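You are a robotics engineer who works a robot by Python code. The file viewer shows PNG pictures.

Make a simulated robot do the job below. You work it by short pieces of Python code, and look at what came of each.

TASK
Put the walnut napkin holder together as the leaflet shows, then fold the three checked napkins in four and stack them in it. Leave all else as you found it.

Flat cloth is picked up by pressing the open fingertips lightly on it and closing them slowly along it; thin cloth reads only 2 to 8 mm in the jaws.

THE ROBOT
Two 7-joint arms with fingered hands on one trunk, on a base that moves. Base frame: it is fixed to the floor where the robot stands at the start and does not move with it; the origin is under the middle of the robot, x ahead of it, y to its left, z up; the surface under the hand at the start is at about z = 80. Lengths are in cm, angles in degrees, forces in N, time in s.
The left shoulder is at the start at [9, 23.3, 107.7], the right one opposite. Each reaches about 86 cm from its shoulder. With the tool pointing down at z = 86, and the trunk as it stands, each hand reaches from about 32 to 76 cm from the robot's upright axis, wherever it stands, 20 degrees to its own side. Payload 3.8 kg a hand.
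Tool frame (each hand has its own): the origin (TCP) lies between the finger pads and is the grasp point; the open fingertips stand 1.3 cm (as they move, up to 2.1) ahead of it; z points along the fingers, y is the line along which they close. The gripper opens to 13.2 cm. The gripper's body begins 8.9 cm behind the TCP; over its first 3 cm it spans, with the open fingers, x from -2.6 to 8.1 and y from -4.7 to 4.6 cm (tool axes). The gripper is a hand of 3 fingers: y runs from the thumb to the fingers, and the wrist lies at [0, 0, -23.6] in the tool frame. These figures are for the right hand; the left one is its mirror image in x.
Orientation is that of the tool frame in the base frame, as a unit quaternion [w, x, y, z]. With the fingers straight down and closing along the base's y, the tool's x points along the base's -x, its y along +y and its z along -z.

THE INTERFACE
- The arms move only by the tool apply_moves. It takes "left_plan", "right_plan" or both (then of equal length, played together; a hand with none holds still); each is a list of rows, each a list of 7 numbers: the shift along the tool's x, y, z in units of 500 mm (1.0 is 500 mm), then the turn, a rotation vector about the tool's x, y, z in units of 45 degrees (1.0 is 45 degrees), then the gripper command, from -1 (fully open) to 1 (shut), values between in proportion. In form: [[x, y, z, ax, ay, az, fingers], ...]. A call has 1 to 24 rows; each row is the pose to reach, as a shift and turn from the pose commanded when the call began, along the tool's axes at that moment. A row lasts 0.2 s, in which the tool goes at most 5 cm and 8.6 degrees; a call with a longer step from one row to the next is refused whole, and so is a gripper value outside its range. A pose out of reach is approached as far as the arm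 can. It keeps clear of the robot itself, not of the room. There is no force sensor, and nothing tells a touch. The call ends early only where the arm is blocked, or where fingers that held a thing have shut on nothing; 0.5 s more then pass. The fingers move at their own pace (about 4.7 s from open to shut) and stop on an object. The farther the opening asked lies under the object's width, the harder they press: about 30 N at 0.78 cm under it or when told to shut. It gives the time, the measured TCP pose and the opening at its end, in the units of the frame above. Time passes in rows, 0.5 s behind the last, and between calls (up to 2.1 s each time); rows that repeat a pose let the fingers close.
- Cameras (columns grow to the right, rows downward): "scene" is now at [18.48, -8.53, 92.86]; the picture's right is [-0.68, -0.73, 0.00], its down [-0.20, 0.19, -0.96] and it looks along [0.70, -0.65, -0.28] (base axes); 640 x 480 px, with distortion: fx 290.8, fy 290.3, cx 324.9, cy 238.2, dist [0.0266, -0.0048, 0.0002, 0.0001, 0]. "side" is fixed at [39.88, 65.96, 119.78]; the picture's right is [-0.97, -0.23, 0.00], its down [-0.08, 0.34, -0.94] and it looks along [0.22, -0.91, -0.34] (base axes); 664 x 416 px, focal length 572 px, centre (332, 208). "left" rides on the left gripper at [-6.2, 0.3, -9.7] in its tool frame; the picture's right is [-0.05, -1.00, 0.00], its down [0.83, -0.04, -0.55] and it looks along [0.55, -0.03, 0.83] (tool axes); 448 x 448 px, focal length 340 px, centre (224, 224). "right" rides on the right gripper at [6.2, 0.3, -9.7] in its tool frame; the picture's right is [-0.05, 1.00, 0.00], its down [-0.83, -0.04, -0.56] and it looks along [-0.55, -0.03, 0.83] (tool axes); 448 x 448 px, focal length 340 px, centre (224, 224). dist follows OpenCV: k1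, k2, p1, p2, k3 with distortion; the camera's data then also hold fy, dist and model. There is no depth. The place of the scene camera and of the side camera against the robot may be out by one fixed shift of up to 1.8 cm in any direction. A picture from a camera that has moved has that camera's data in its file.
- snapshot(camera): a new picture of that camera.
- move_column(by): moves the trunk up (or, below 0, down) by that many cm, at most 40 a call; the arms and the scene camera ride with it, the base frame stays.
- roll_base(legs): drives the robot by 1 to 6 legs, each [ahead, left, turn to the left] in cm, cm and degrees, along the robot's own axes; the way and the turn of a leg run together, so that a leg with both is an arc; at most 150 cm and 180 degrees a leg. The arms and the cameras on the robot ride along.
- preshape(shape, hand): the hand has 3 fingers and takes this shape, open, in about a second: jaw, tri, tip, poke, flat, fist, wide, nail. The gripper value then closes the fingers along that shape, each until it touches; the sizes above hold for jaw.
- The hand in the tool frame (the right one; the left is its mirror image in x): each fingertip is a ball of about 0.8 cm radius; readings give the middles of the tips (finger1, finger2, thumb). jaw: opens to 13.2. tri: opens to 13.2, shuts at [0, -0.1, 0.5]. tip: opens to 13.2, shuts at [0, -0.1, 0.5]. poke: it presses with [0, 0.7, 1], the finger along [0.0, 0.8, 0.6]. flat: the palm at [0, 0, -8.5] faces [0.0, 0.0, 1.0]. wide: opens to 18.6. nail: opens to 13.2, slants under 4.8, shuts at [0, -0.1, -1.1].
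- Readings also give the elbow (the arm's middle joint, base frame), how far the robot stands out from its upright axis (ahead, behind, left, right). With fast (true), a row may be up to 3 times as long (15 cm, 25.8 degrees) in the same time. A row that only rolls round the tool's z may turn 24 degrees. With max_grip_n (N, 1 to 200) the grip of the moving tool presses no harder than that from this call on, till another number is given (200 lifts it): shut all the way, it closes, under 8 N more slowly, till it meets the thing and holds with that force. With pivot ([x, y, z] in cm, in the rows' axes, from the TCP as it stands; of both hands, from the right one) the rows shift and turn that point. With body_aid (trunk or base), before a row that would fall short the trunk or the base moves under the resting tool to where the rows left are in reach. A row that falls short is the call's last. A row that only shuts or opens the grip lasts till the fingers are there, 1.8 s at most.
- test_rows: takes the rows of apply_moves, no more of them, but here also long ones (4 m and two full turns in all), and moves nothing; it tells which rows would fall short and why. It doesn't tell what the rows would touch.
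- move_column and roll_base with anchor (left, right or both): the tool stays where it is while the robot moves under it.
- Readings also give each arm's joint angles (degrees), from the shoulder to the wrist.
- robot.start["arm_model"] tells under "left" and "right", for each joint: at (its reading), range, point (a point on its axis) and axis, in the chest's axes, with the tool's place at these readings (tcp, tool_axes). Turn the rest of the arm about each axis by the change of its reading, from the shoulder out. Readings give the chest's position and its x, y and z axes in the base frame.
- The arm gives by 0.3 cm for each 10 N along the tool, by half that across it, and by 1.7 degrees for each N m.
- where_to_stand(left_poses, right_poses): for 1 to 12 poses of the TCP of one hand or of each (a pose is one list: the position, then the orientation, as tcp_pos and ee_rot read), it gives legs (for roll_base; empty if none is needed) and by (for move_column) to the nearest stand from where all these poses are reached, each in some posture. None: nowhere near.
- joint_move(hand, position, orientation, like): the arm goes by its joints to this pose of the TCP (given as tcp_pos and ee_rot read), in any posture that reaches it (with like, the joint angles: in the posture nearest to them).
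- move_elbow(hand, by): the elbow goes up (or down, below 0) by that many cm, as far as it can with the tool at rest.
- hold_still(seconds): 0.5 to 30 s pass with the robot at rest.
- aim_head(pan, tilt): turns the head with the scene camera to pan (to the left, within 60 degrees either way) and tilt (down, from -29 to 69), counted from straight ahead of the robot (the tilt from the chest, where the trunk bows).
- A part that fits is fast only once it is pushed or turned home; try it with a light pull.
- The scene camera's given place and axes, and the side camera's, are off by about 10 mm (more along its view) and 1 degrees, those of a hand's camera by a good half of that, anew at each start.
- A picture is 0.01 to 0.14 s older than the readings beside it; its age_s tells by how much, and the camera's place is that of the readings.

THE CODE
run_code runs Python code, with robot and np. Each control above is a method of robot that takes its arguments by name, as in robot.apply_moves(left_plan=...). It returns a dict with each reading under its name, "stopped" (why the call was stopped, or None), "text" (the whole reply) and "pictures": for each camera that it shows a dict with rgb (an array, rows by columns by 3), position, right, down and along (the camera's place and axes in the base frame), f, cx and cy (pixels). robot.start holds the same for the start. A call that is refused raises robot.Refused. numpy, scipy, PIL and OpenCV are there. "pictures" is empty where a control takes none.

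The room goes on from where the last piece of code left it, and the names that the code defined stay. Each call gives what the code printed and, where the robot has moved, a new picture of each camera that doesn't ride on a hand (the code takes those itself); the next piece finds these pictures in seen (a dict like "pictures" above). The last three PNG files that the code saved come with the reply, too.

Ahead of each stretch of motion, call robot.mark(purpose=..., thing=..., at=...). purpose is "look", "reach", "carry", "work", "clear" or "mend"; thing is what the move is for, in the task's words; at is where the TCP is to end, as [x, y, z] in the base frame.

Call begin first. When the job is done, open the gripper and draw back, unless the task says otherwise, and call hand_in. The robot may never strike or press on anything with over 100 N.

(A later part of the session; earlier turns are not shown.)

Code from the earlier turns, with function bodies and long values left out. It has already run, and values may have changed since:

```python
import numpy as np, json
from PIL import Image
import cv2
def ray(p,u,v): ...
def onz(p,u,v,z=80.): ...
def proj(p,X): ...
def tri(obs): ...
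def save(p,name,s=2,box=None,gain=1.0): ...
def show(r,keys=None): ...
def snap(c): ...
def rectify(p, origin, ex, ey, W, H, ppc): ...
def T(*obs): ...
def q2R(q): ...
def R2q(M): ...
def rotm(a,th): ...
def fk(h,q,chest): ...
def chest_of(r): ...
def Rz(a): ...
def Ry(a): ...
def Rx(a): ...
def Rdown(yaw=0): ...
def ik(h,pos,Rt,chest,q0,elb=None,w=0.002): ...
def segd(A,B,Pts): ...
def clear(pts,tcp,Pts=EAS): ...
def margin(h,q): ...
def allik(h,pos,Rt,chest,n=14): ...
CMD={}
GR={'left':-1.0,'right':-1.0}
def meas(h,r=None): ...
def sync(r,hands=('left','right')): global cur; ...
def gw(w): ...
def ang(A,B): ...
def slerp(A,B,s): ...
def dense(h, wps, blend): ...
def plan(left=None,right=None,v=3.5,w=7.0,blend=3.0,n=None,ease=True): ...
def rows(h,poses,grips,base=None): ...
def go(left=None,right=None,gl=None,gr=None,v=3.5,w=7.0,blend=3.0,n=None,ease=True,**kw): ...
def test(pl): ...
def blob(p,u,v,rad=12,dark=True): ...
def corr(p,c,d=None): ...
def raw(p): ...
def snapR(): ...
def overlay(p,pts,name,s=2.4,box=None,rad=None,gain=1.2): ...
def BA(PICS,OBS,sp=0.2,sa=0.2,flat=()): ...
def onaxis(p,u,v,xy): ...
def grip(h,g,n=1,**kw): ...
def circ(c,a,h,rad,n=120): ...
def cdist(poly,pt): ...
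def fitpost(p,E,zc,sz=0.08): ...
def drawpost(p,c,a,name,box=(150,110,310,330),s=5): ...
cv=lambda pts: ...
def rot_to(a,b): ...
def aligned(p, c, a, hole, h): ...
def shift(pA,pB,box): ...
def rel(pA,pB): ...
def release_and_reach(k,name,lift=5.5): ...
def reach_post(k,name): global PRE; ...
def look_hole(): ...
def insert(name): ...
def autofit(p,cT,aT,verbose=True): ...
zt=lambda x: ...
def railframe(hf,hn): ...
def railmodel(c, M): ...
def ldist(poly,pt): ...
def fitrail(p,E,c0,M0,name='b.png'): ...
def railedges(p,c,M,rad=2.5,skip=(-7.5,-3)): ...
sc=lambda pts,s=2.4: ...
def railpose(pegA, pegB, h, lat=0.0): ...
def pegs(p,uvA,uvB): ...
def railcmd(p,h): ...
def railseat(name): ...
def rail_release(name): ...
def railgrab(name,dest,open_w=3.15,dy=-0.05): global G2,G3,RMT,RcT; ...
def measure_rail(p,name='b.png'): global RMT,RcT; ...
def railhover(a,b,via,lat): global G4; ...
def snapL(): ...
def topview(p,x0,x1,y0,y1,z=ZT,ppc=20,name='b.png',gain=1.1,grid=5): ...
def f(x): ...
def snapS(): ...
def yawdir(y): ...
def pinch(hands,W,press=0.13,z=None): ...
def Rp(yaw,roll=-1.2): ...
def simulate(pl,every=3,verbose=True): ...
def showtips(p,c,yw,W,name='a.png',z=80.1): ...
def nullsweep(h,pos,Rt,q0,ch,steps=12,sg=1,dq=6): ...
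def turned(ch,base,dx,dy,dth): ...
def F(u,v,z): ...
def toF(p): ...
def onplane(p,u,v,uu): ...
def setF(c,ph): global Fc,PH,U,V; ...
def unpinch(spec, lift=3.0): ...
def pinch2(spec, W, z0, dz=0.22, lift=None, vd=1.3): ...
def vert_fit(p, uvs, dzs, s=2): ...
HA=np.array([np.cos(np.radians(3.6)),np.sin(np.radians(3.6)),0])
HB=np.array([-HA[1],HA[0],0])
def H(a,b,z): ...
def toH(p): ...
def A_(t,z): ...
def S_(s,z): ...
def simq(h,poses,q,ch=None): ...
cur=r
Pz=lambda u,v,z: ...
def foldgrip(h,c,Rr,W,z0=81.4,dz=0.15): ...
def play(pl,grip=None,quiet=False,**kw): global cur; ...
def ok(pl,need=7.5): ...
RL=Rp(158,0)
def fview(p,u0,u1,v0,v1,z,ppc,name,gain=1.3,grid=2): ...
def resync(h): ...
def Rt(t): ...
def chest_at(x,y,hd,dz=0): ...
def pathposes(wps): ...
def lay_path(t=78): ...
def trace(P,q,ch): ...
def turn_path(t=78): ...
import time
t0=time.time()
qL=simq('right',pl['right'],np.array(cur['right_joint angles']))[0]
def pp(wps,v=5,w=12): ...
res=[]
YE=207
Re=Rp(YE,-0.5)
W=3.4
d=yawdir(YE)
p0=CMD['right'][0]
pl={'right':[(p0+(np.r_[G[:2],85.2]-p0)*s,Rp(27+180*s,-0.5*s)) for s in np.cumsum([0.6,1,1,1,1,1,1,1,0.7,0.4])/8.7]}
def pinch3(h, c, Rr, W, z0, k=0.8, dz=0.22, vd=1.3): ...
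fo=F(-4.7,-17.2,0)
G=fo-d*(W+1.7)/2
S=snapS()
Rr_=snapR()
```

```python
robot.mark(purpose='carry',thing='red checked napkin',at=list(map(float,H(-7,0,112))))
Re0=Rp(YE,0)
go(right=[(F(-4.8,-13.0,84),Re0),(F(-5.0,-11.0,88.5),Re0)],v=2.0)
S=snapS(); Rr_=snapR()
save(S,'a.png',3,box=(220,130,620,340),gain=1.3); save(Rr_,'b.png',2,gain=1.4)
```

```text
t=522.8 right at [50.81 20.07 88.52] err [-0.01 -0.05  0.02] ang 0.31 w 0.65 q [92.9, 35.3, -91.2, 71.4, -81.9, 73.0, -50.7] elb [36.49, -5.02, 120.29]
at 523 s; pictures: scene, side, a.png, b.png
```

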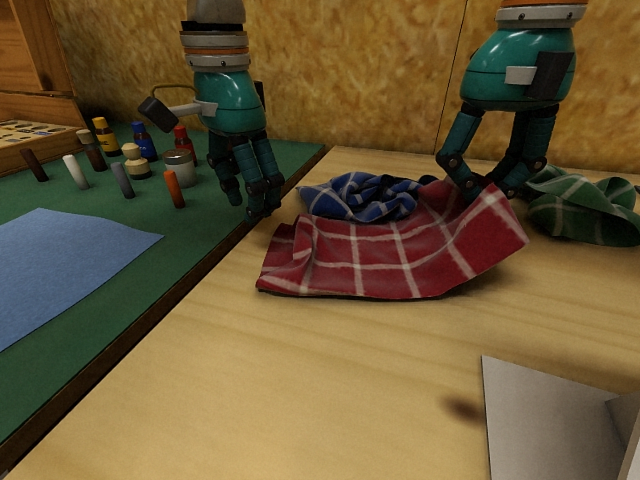

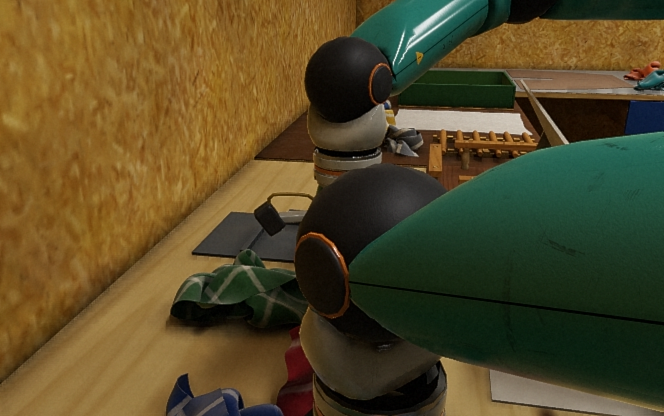

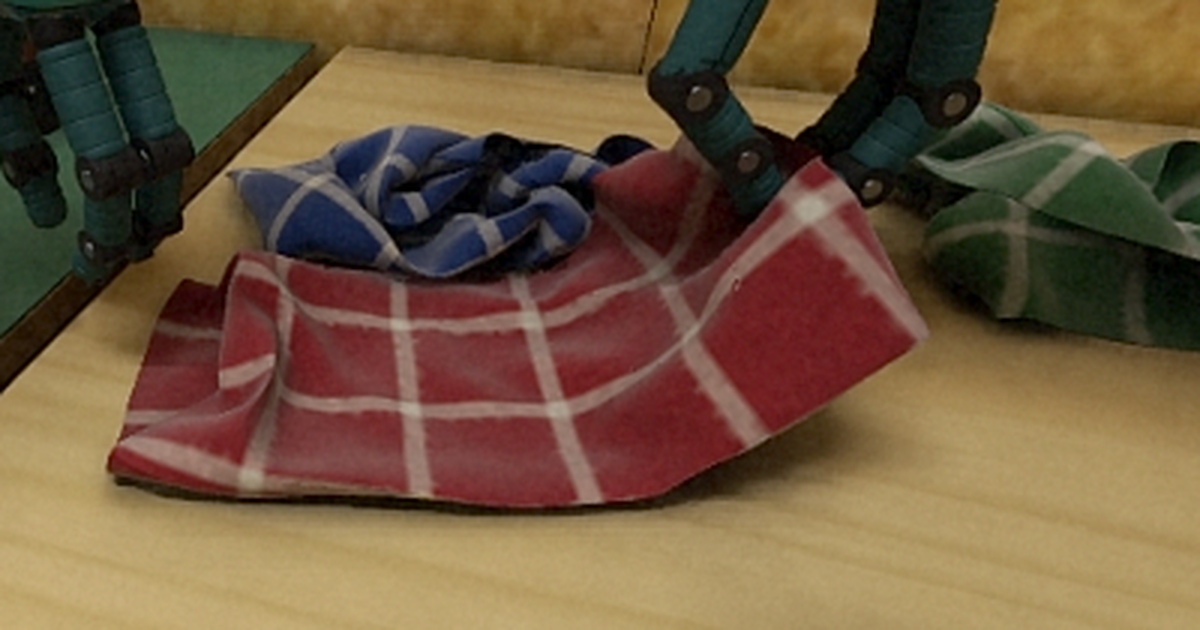

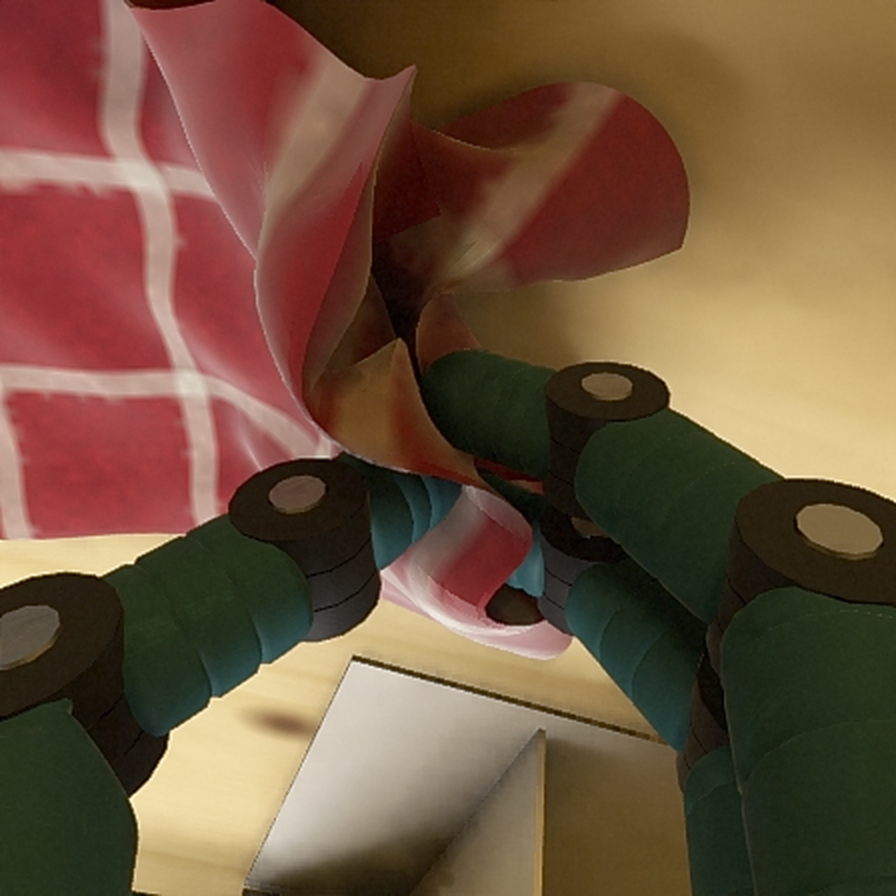

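```python
pl=plan(right=[(F(-5.2,-5.5,98),Re0),(F(-5.5,-3.5,108),Rp(200,0)),(F(-5.5,-5,114),Rp(190,0))],left=[((41,46,92),RL),((30,48,99),RL)],v=3.0)
if ok(pl): play(pl)
S=snapS(); Rr_=snapR(); SD=snap('side')
save(S,'a.png',3,box=(220,0,620,340),gain=1.3); save(Rr_,'b.png',2,gain=1.4); save(SD,'c.png',2,gain=1.3)
```

```text
left end q [ 93.  75. -81. 118. -81.  81. 118.] elbow [  9.  69. 127.] wrist [ 30.  48. 123.] min clear [44.4 32.6 31.7] margin 26 ik err 0.01
right end q [116.  33. -83.  62. -67.  96. -34.] elbow [ 33.  -1. 133.] wrist [ 48.  25. 138.] min clear [13.4 14.5 19.7] margin 19 ik err 0.0
t=528.0 left at [29.91 47.96 99.01] err [-0.09 -0.04  0.01] ang 0.52 w 3.45 q [92.8, 74.8, -81.4, 118.6, -81.2, 80.7, 118.1] elb [8.6, 68.6, 126.91]
t=528.0 right at [ 47.82  25.24 113.99] err [-0.01 -0.1  -0.01] ang 0.29 w 0.62 q [116.1, 33.7, -83.2, 62.6, -67.0, 96.0, -33.7] elb [33.51, -0.7, 133.31]
at 529 s; pictures: scene, side, a.png, b.png, c.png
```

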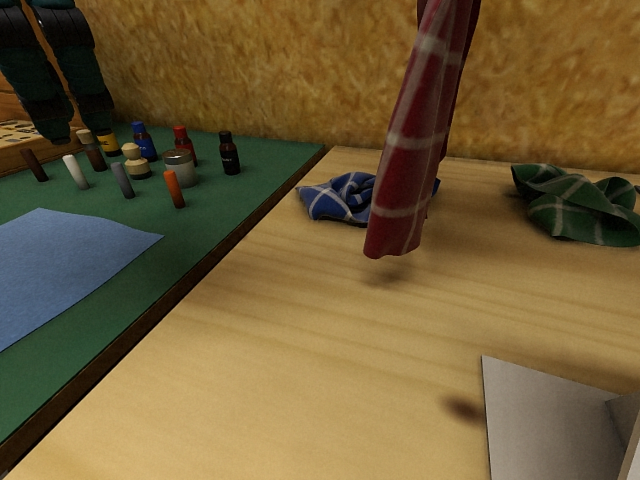

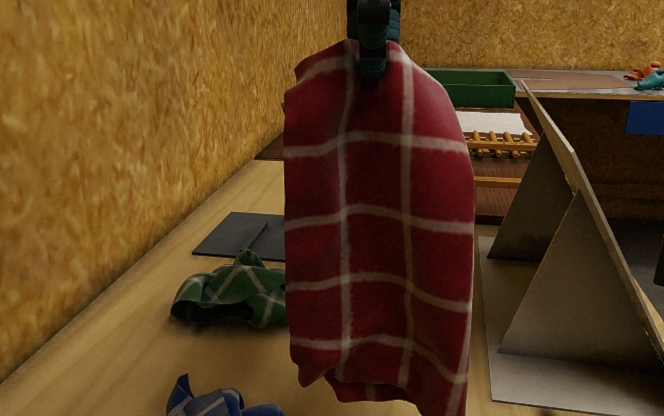

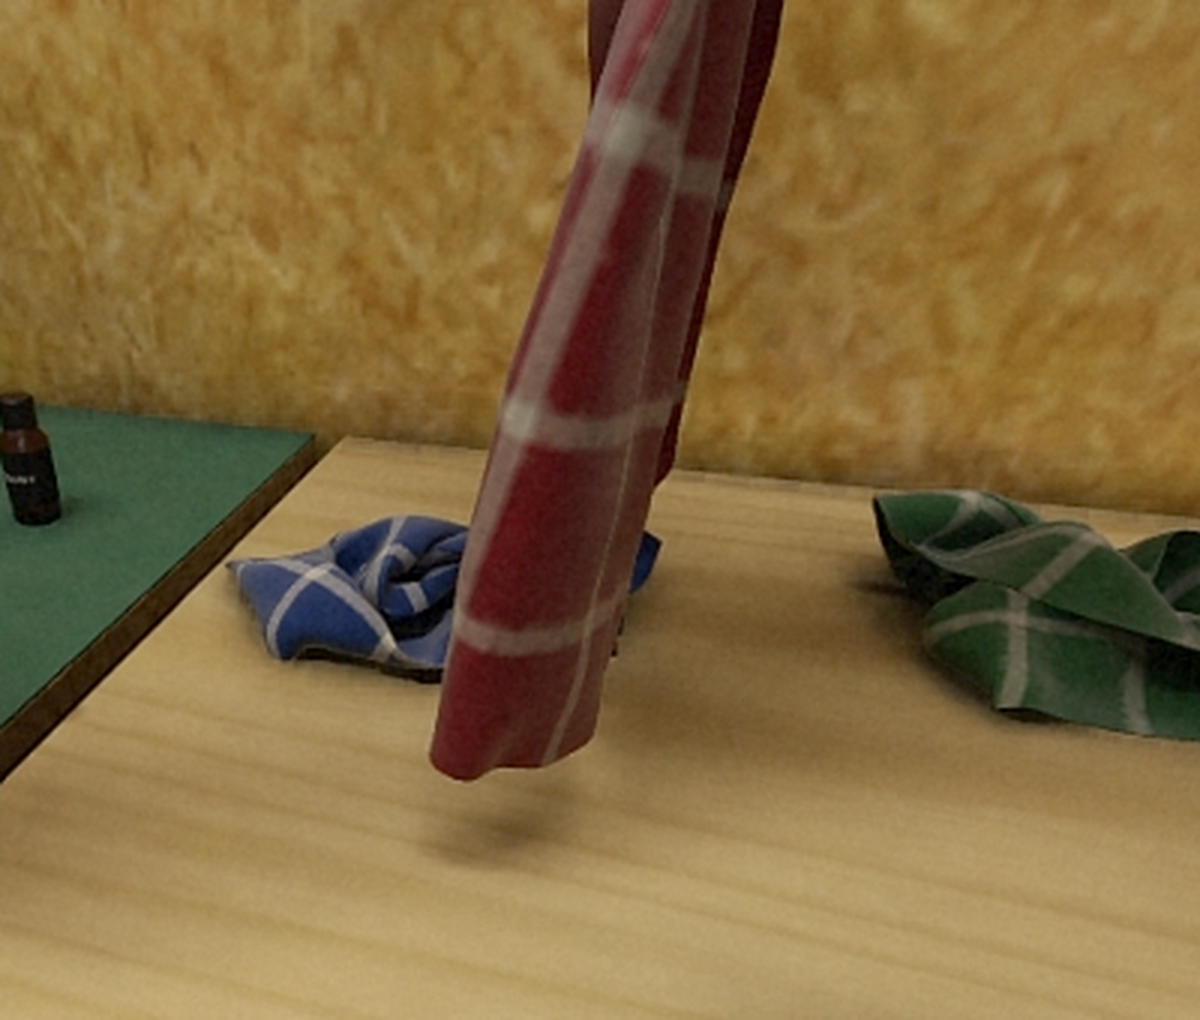

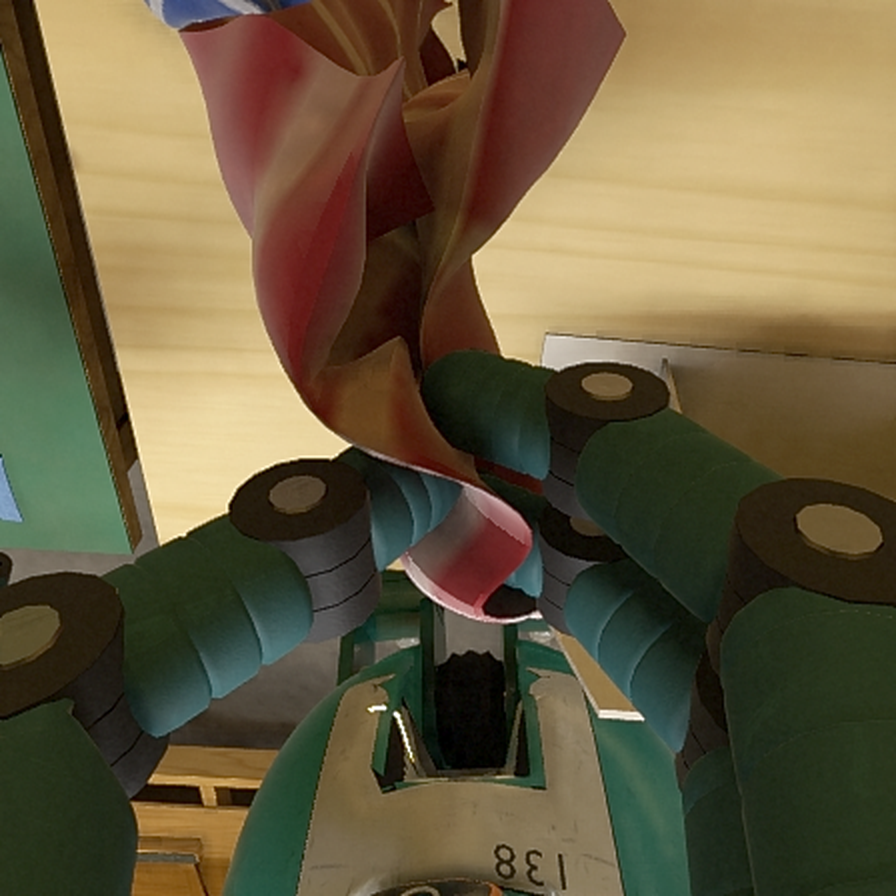

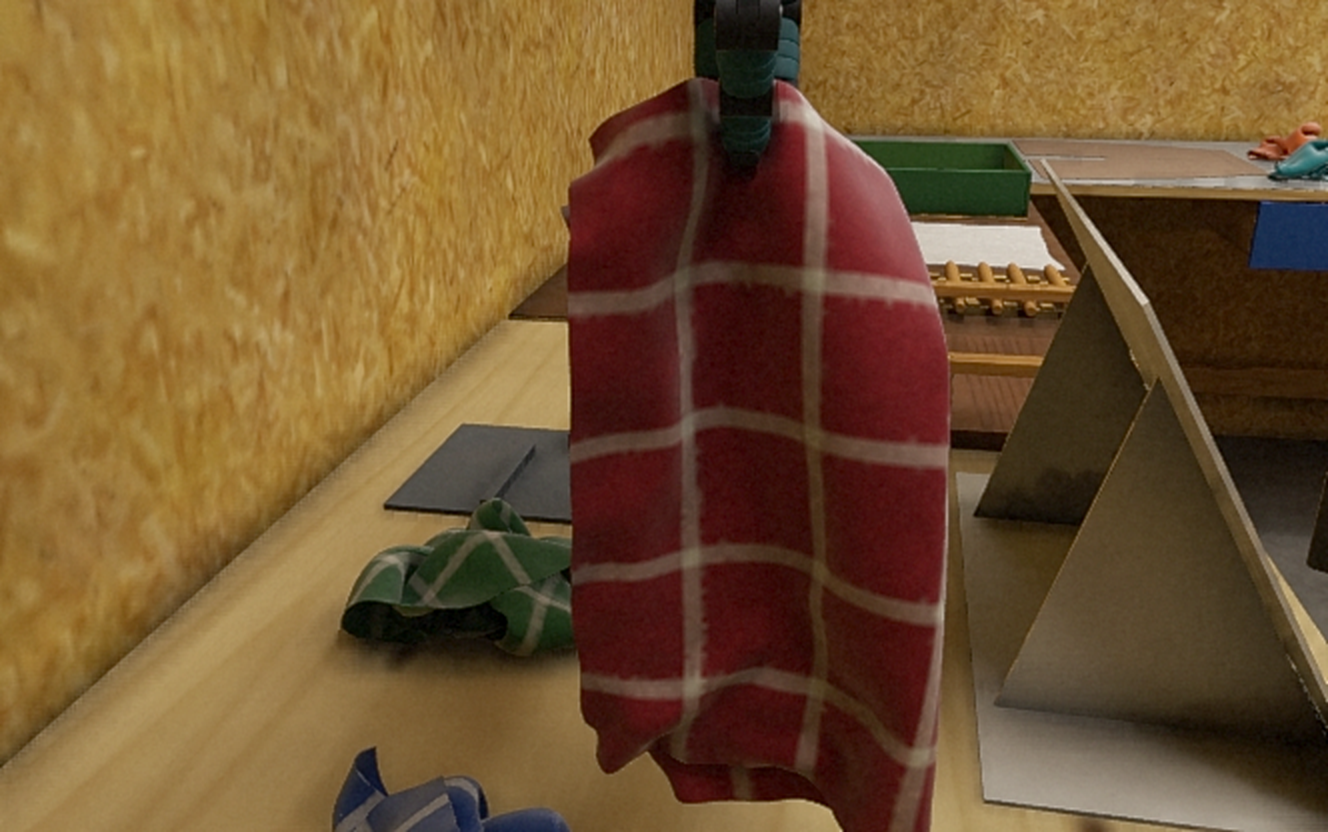

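```python
def ony(p,u,v,y): o,d_=ray(p,u,v); return (o+d_*(y-o[1])/d_[1]).round(1)
def onx(p,u,v,x): o,d_=ray(p,u,v); return (o+d_*(x-o[0])/d_[0]).round(1)
try: SDc=corr(SD,CD)
except Exception as e: print('no side corr',e); SDc=SD
for uv in [(742,160),(610,770),(680,800),(800,800),(850,830),(575,440),(945,455),(740,410),(760,545),(760,678)]: print(uv,ony(SDc,uv[0]/2,uv[1]/2,26))
for x in (39,40,41,42): print(x,onx(S,220+465/3,778/3,x),onx(S,220+590/3,740/3,x))
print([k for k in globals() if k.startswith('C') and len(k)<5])
```

```text
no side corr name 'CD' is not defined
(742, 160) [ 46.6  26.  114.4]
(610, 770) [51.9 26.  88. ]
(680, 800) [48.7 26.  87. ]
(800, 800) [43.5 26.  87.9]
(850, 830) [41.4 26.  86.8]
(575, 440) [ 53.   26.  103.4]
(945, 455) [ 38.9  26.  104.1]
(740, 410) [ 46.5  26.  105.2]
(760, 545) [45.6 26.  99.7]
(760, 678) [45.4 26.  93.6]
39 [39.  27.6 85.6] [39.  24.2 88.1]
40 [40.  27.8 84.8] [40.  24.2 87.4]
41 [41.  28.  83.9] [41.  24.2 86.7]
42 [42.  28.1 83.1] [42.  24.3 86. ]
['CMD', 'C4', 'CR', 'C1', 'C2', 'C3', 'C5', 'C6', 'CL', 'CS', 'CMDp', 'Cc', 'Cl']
at 529 s; pictures: none, as the robot has not moved
```

```python
R0=Rt(0)
carry=[((48,12,117.5),Rp(170,0)),((47.5,-15,118.6),Rp(125,0)),((39,-38,118.3),Rp(100,0)),(H(-6,0,117),R0),(H(-12,0,112.5),R0)]
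lay=[(H(-11.5,0,110),R0),(H(-4.4,0,107.6),R0),(H(8.5,0,93.6),R0),(H(4,0,91.6),R0),(H(0,0,88),R0),(H(-2.5,0,84),R0)]
pl=plan(right=carry+lay,blend=2); simulate(pl); test(pl)
pl=plan(right=carry,v=3.2,blend=5); print(ok(pl),len(pl['right']))
```

```text
right end q [  93.  112. -139.   83.  -57.   45.  -23.] elbow [ 11. -36. 128.] wrist [ 31. -46. 108.] min clear [23.1 21.4 16.4] margin 2 ik err 0.01
every row is in reach
right fingertips at the last pose, as now bent (base frame): [[30.2, -47.5, 83.9], [30.0, -45.1, 83.9], [31.1, -46.2, 84.2]]
right end q [105. 143. -88.  92. -80. 108. -20.] elbow [ -5. -36. 126.] wrist [ 22. -47. 136.] min clear [23.1 26.3 16.3] margin 2 ik err 0.0
True 29
at 531 s; pictures: scene, side
```

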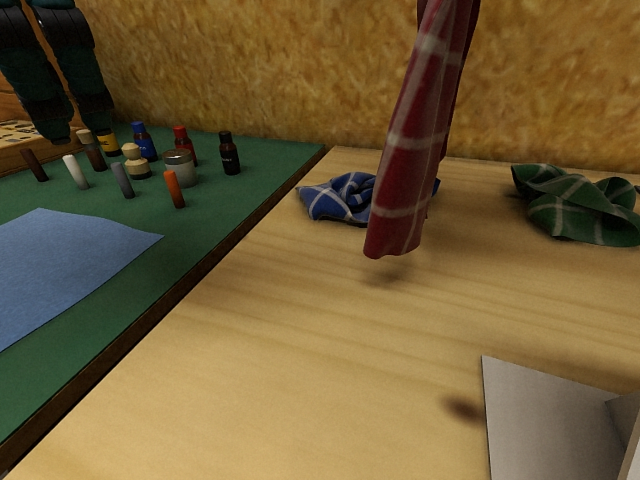

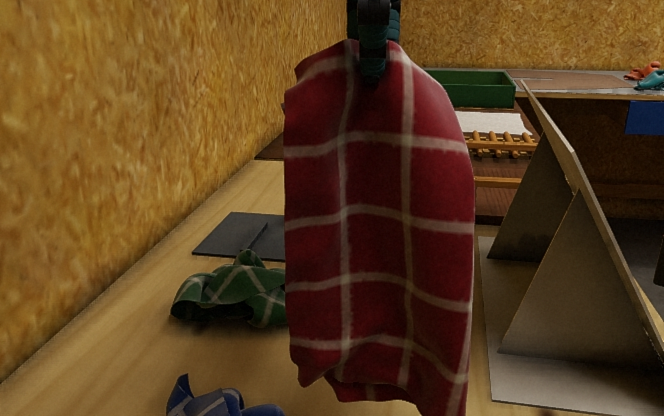

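```python
robot.mark(purpose='carry',thing='red checked napkin',at=list(map(float,H(-12,-0.6,112.5))))
carry=[((48,12,117.8),Rp(170,0)),((47.5,-15,118.6),Rp(125,0)),((39,-39,118.5),Rp(100,0)),(H(-6,-0.6,117),R0),(H(-12,-0.6,112.5),R0)]
pl=plan(right=carry,v=3.0,blend=5)
if ok(pl): play(pl)
Rr_=snapR(); SD=snap('side')
save(Rr_,'b.png',2,gain=1.4); save(SD,'c.png',4,box=(340,40,620,260),gain=1.3)
```

```text
right end q [106. 142. -89.  90. -81. 108. -21.] elbow [ -4. -36. 126.] wrist [ 22. -47. 136.] min clear [23.1 26.3 16.5] margin 2 ik err 0.0
t=539.8 right at [ 21.63 -47.42 112.85] err [ 0.07 -0.07  0.35] ang 0.37 w 0.5 q [90.1, 142.1, -84.3, 89.1, -72.1, 100.6, -23.4] elb [-4.68, -34.98, 130.28]
at 540 s; pictures: scene, side, b.png, c.png
```

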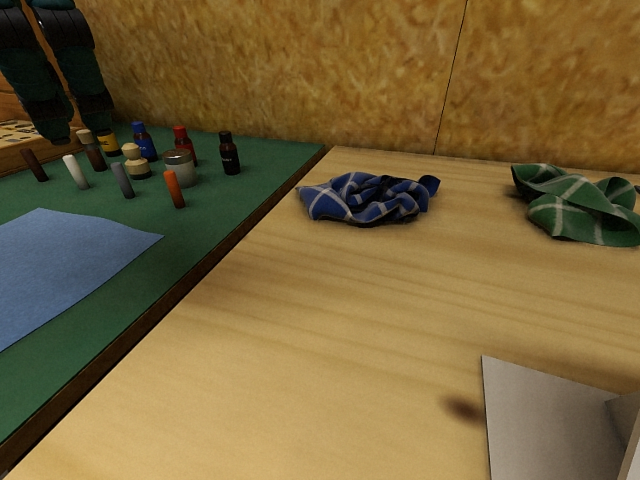

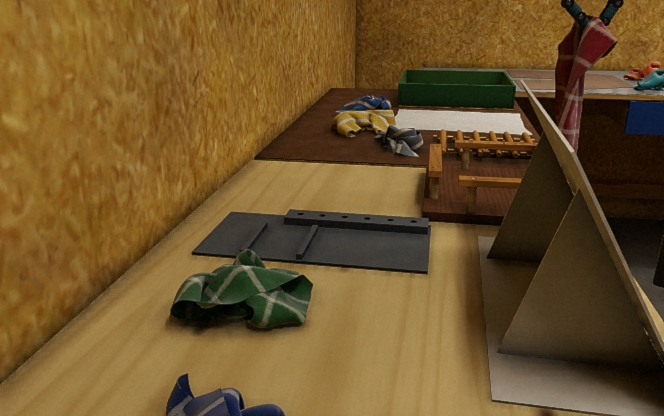

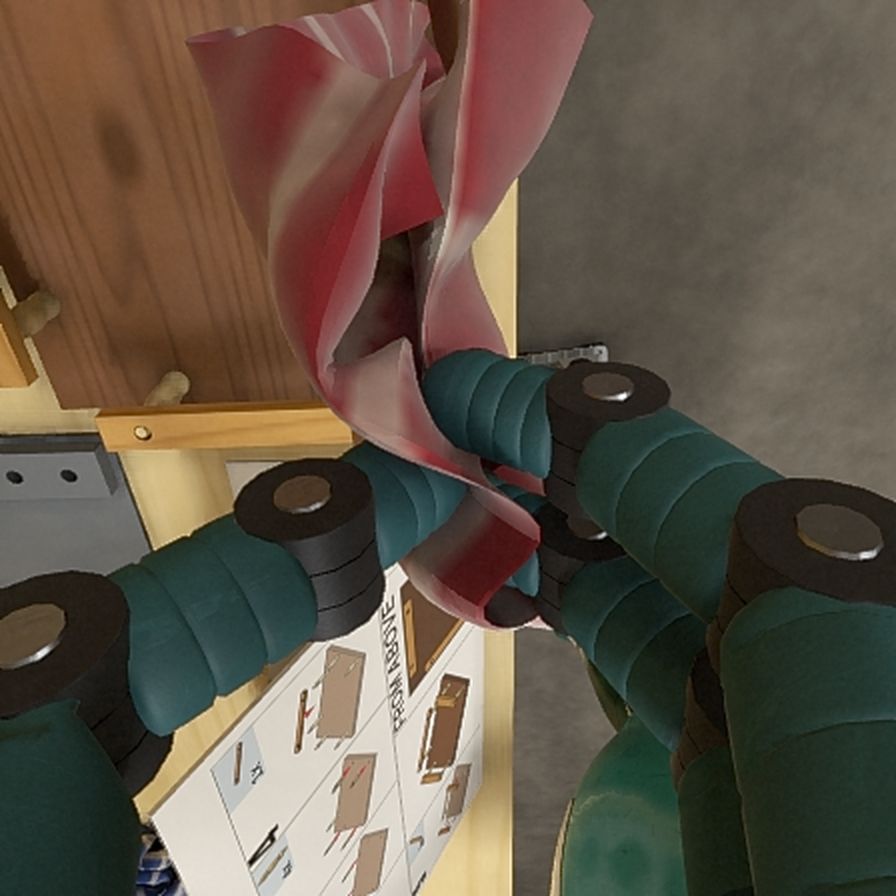

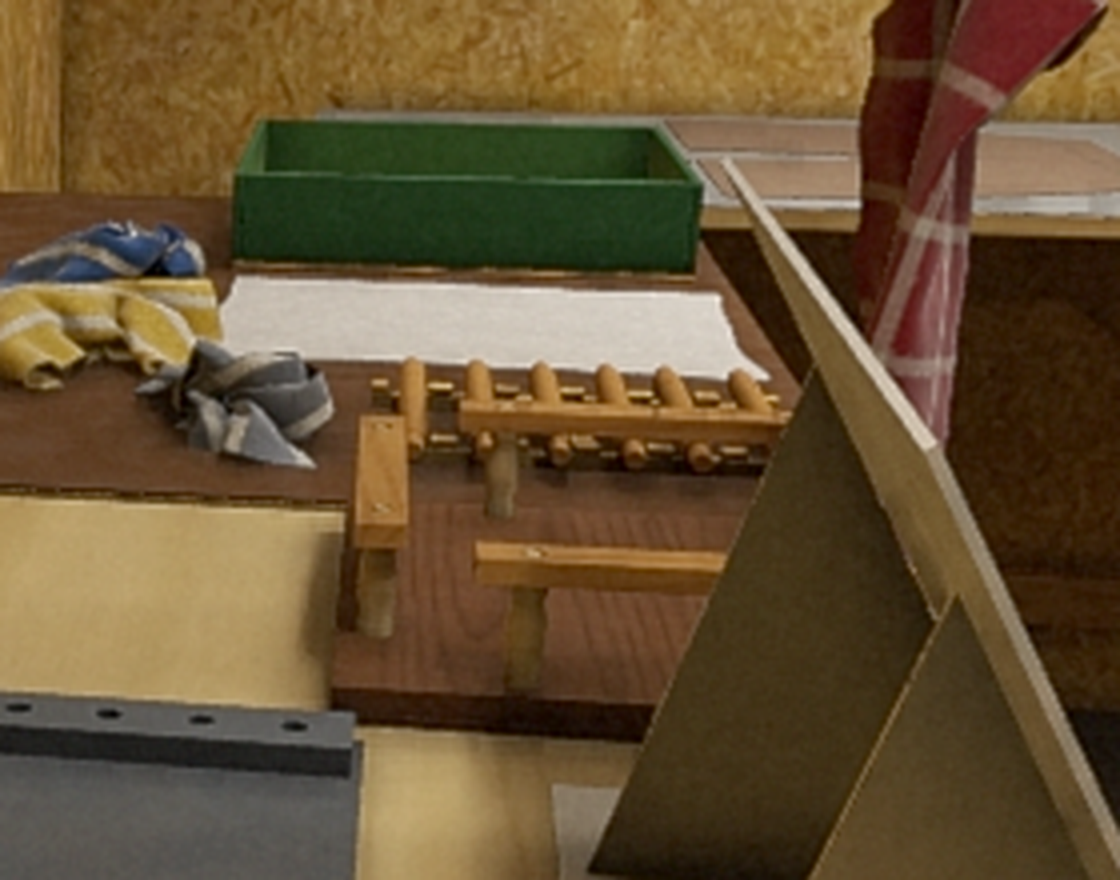

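```python
robot.mark(purpose='work',thing='red checked napkin (second fold, in the holder)',at=list(map(float,H(-2.5,-0.6,84))))
b0=-0.6
lay1=[(H(-11.3,b0,109.8),R0),(H(-4.4,b0,107.4),R0),(H(8.3,b0,93.8),R0)]
pl=plan(right=lay1,v=2.2,blend=2)
play(pl)
Rr_=snapR(); SD=snap('side')
save(Rr_,'b.png',2,gain=1.4); save(SD,'c.png',5,box=(380,70,600,240),gain=1.3)
def hview(p,z=82.4,name='a.png',ppc=26,gain=1.3,a0=-17,a1=17,b0=-17,b1=17):
    im=rectify(p,H(a1,b1,z),-HB,-HA,b1-b0,a1-a0,ppc); im=np.clip(255*(im/255.)**(1/gain),0,255).astype(np.uint8)
    for a in range(a0+a0%2,a1+1,2):
        for b in range(b0+b0%2,b1+1,2): cv2.drawMarker(im,(int((b1-b)*ppc),int((a1-a)*ppc)),(0,255,255),cv2.MARKER_CROSS,5,1)
        cv2.putText(im,str(a),(2,int((a1-a)*ppc)+5),0,0.45,(255,255,255),1)
    for b in range(b0+b0%2,b1+1,2): cv2.putText(im,str(b),(int((b1-b)*ppc)-8,14),0,0.45,(255,255,255),1)
    Image.fromarray(im).save(name)
hview(Rr_)
```

```text
t=544.7 right at [ 41.62 -46.16  93.9 ] err [-0.2  -0.08  0.1 ] ang 0.44 w 0.5 q [81.6, 104.6, -108.2, 66.1, -59.4, 68.1, -21.2] elb [15.69, -35.0, 127.31]
at 545 s; pictures: scene, side, b.png, c.png, a.png
```

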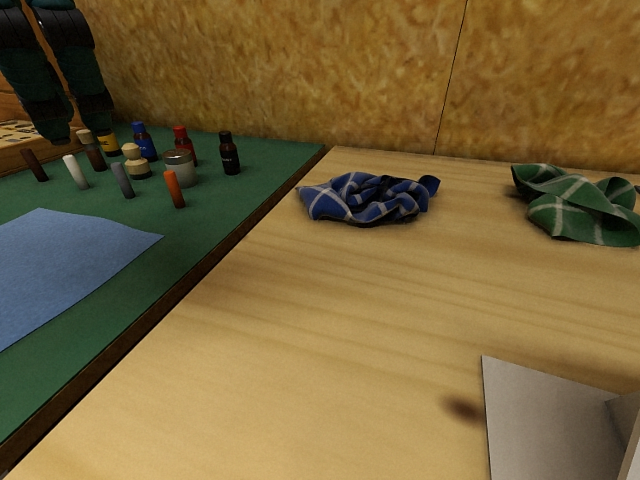

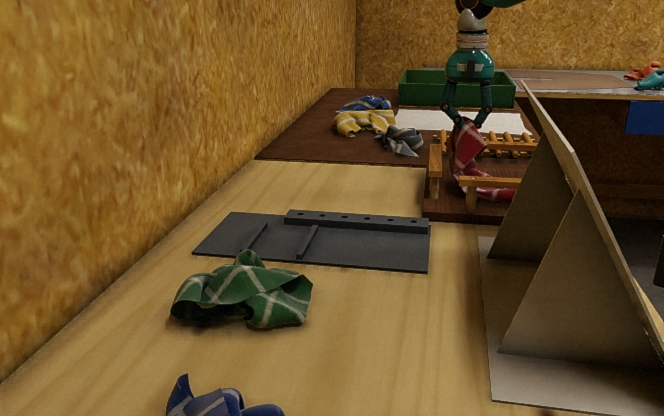

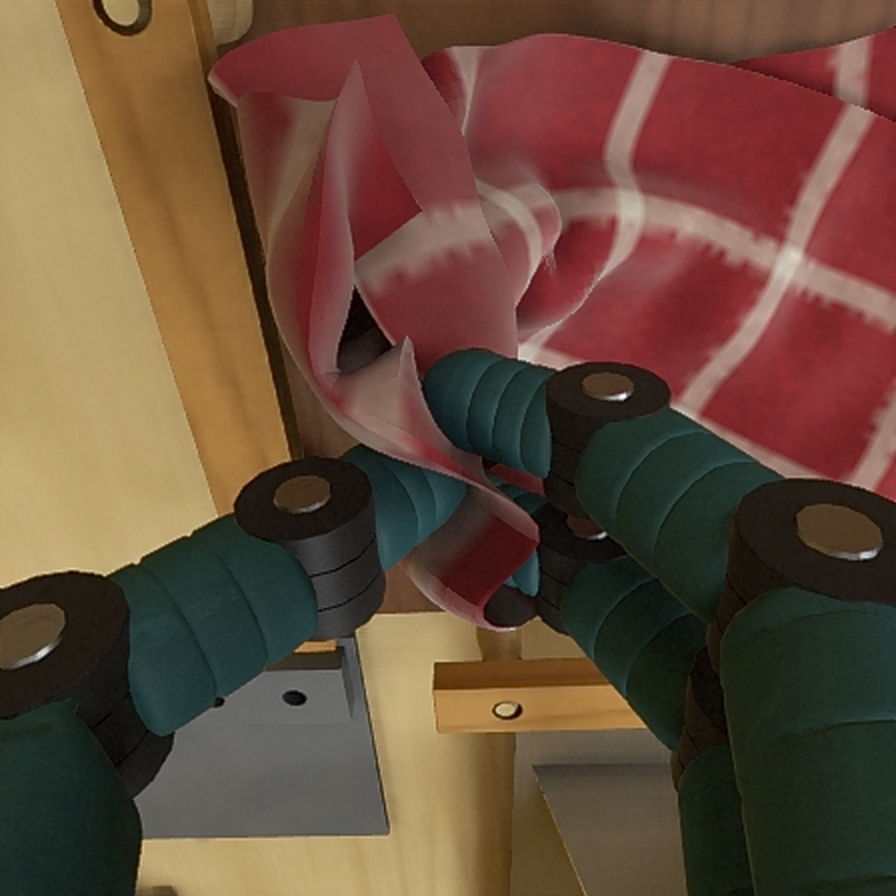

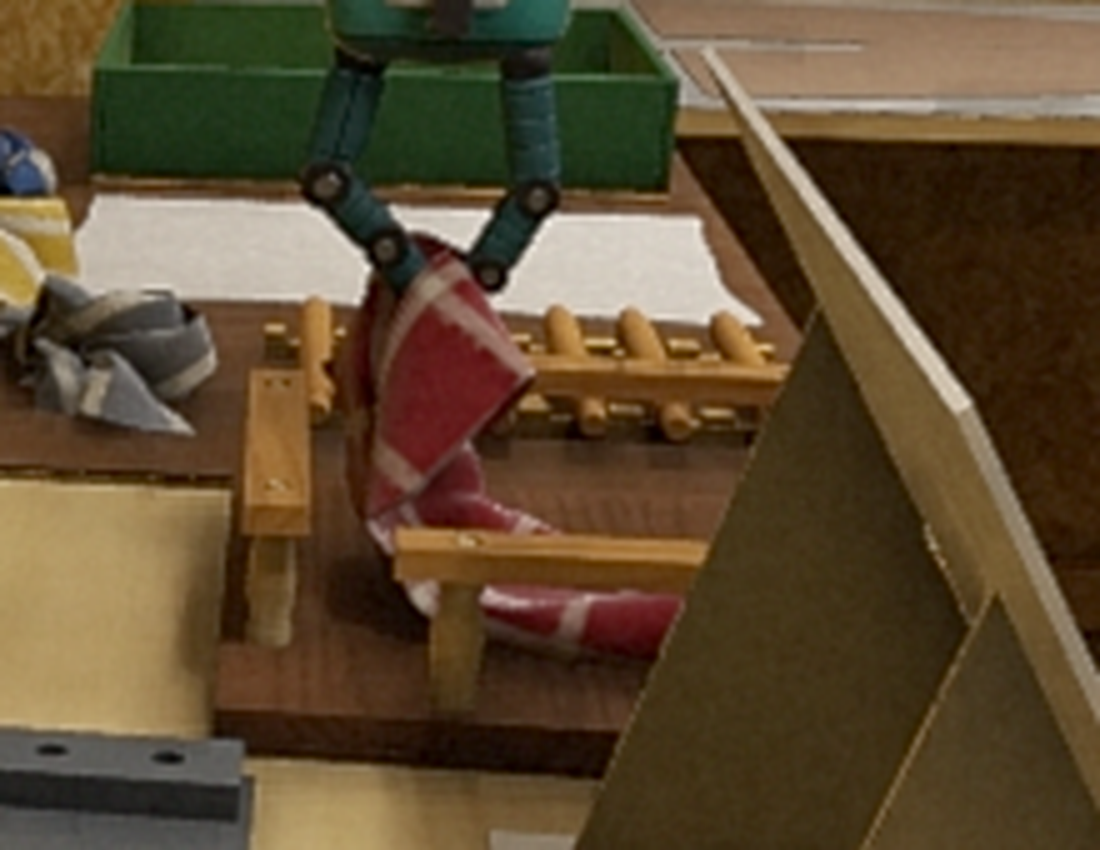

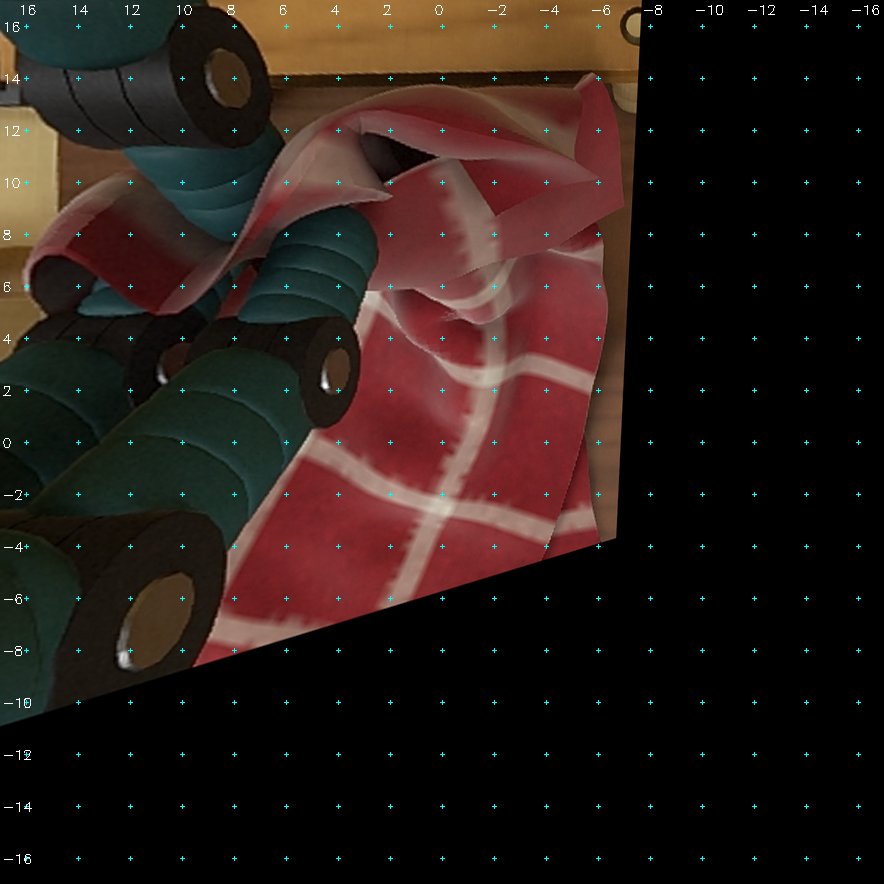

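```python
pl=plan(right=[(H(4.5,0,92.5),R0),(H(0.5,0.4,89.8),R0)],v=2.0,blend=2)
play(pl)
Rr_=snapR(); SD=snap('side')
save(Rr_,'b.png',2,gain=1.4); save(SD,'c.png',5,box=(380,70,600,240),gain=1.3); hview(Rr_)
```

```text
t=548.1 right at [ 33.76 -45.6   89.99] err [-0.21 -0.03  0.19] ang 0.41 w 0.5 q [76.3, 115.3, -111.0, 83.6, -61.3, 57.2, -19.0] elb [9.8, -36.31, 128.71]
at 548 s; pictures: scene, side, b.png, c.png, a.png
```

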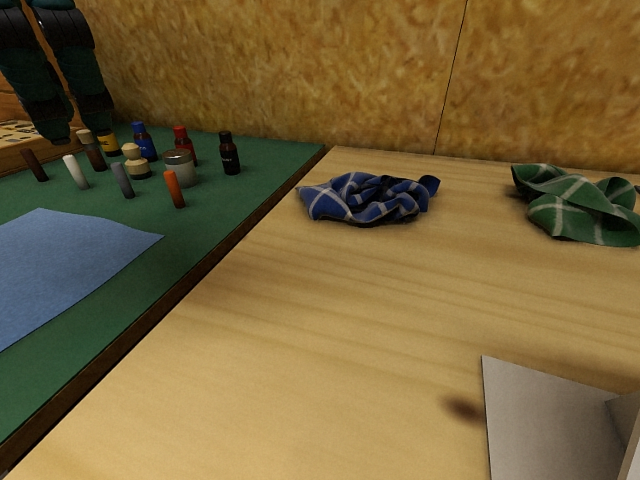

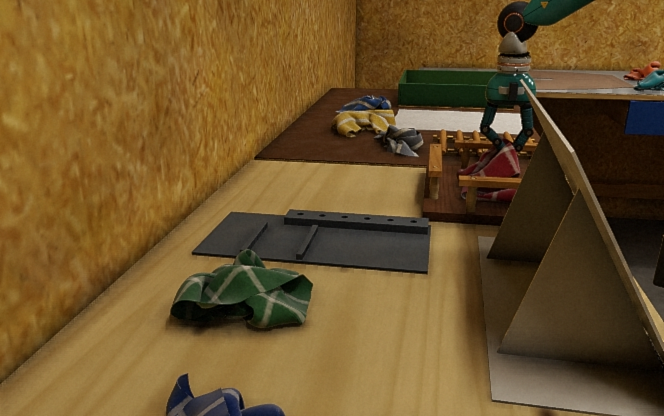

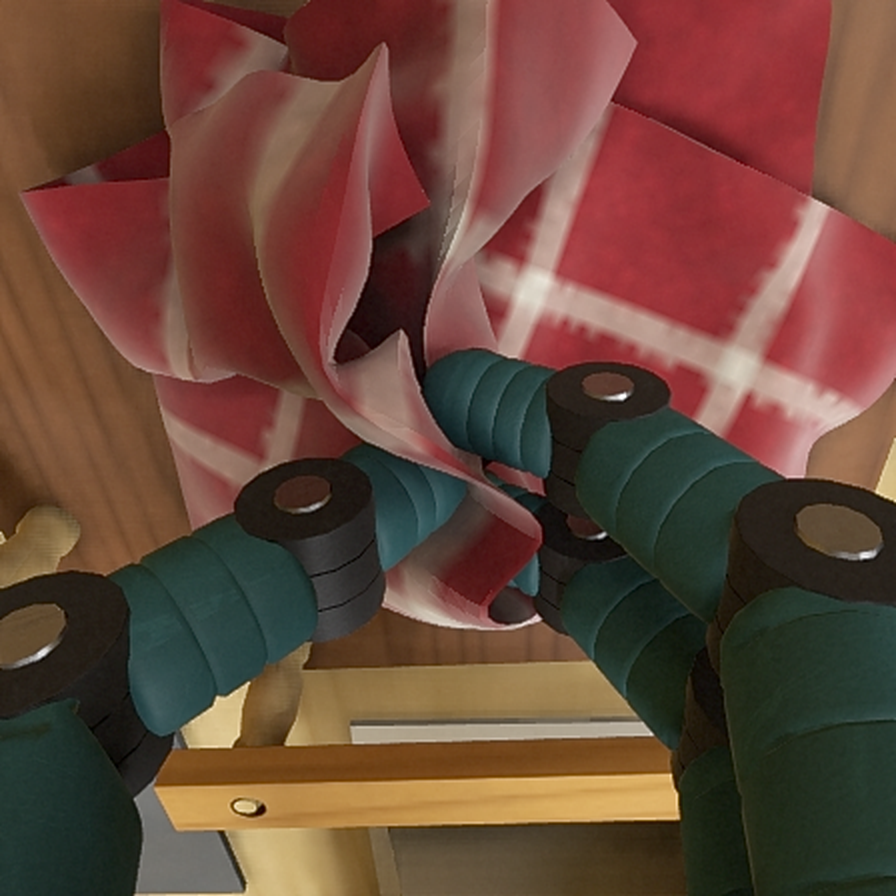

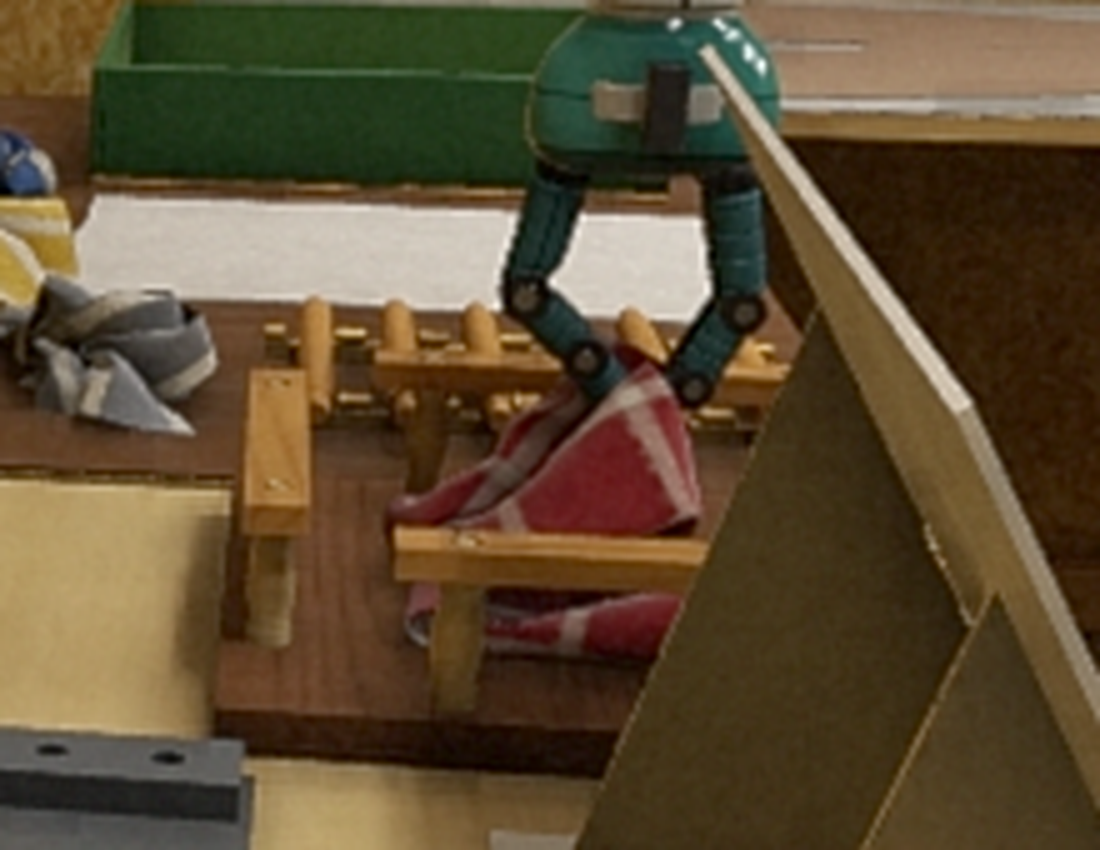

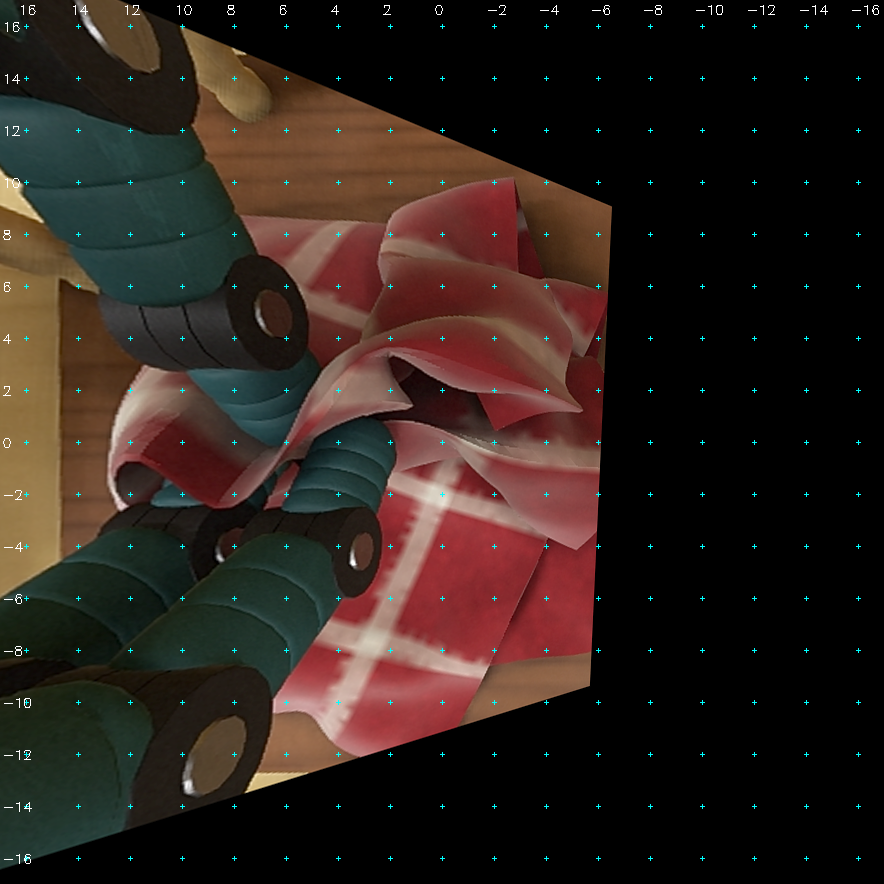

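```python
robot.mark(purpose='mend',thing='red checked napkin (layers askew)',at=[44,36,112])
setF((50.7,32.2),25)
back=[(H(1,0,100),R0),(H(0,0,112),R0),(H(3,1,118.3),R0),((47,-20,118.6),Rp(70,0)),((47,10,117),Rp(40,0)),((43,33,114),Rp(22,0)),((40,41,111),Rp(20,0))]
pl=plan(right=back,v=3.0,blend=4)
if ok(pl): play(pl)
S=snapS(); SD=snap('side'); save(S,'a.png',2,gain=1.2)
```

```text
right end q [118.   6. -76.  40. -74.  98. 142.] elbow [ 28.  14. 130.] wrist [ 40.  41. 135.] min clear [21.8 22.4 17. ] margin 3 ik err 0.0
t=558.2 right at [ 40.3   40.9  110.96] err [ 0.3  -0.1  -0.04] ang 0.19 w 0.47 q [119.1, 5.7, -79.1, 39.1, -70.3, 96.6, 141.3] elb [28.3, 13.9, 130.21]
at 559 s; pictures: scene, side, a.png
```

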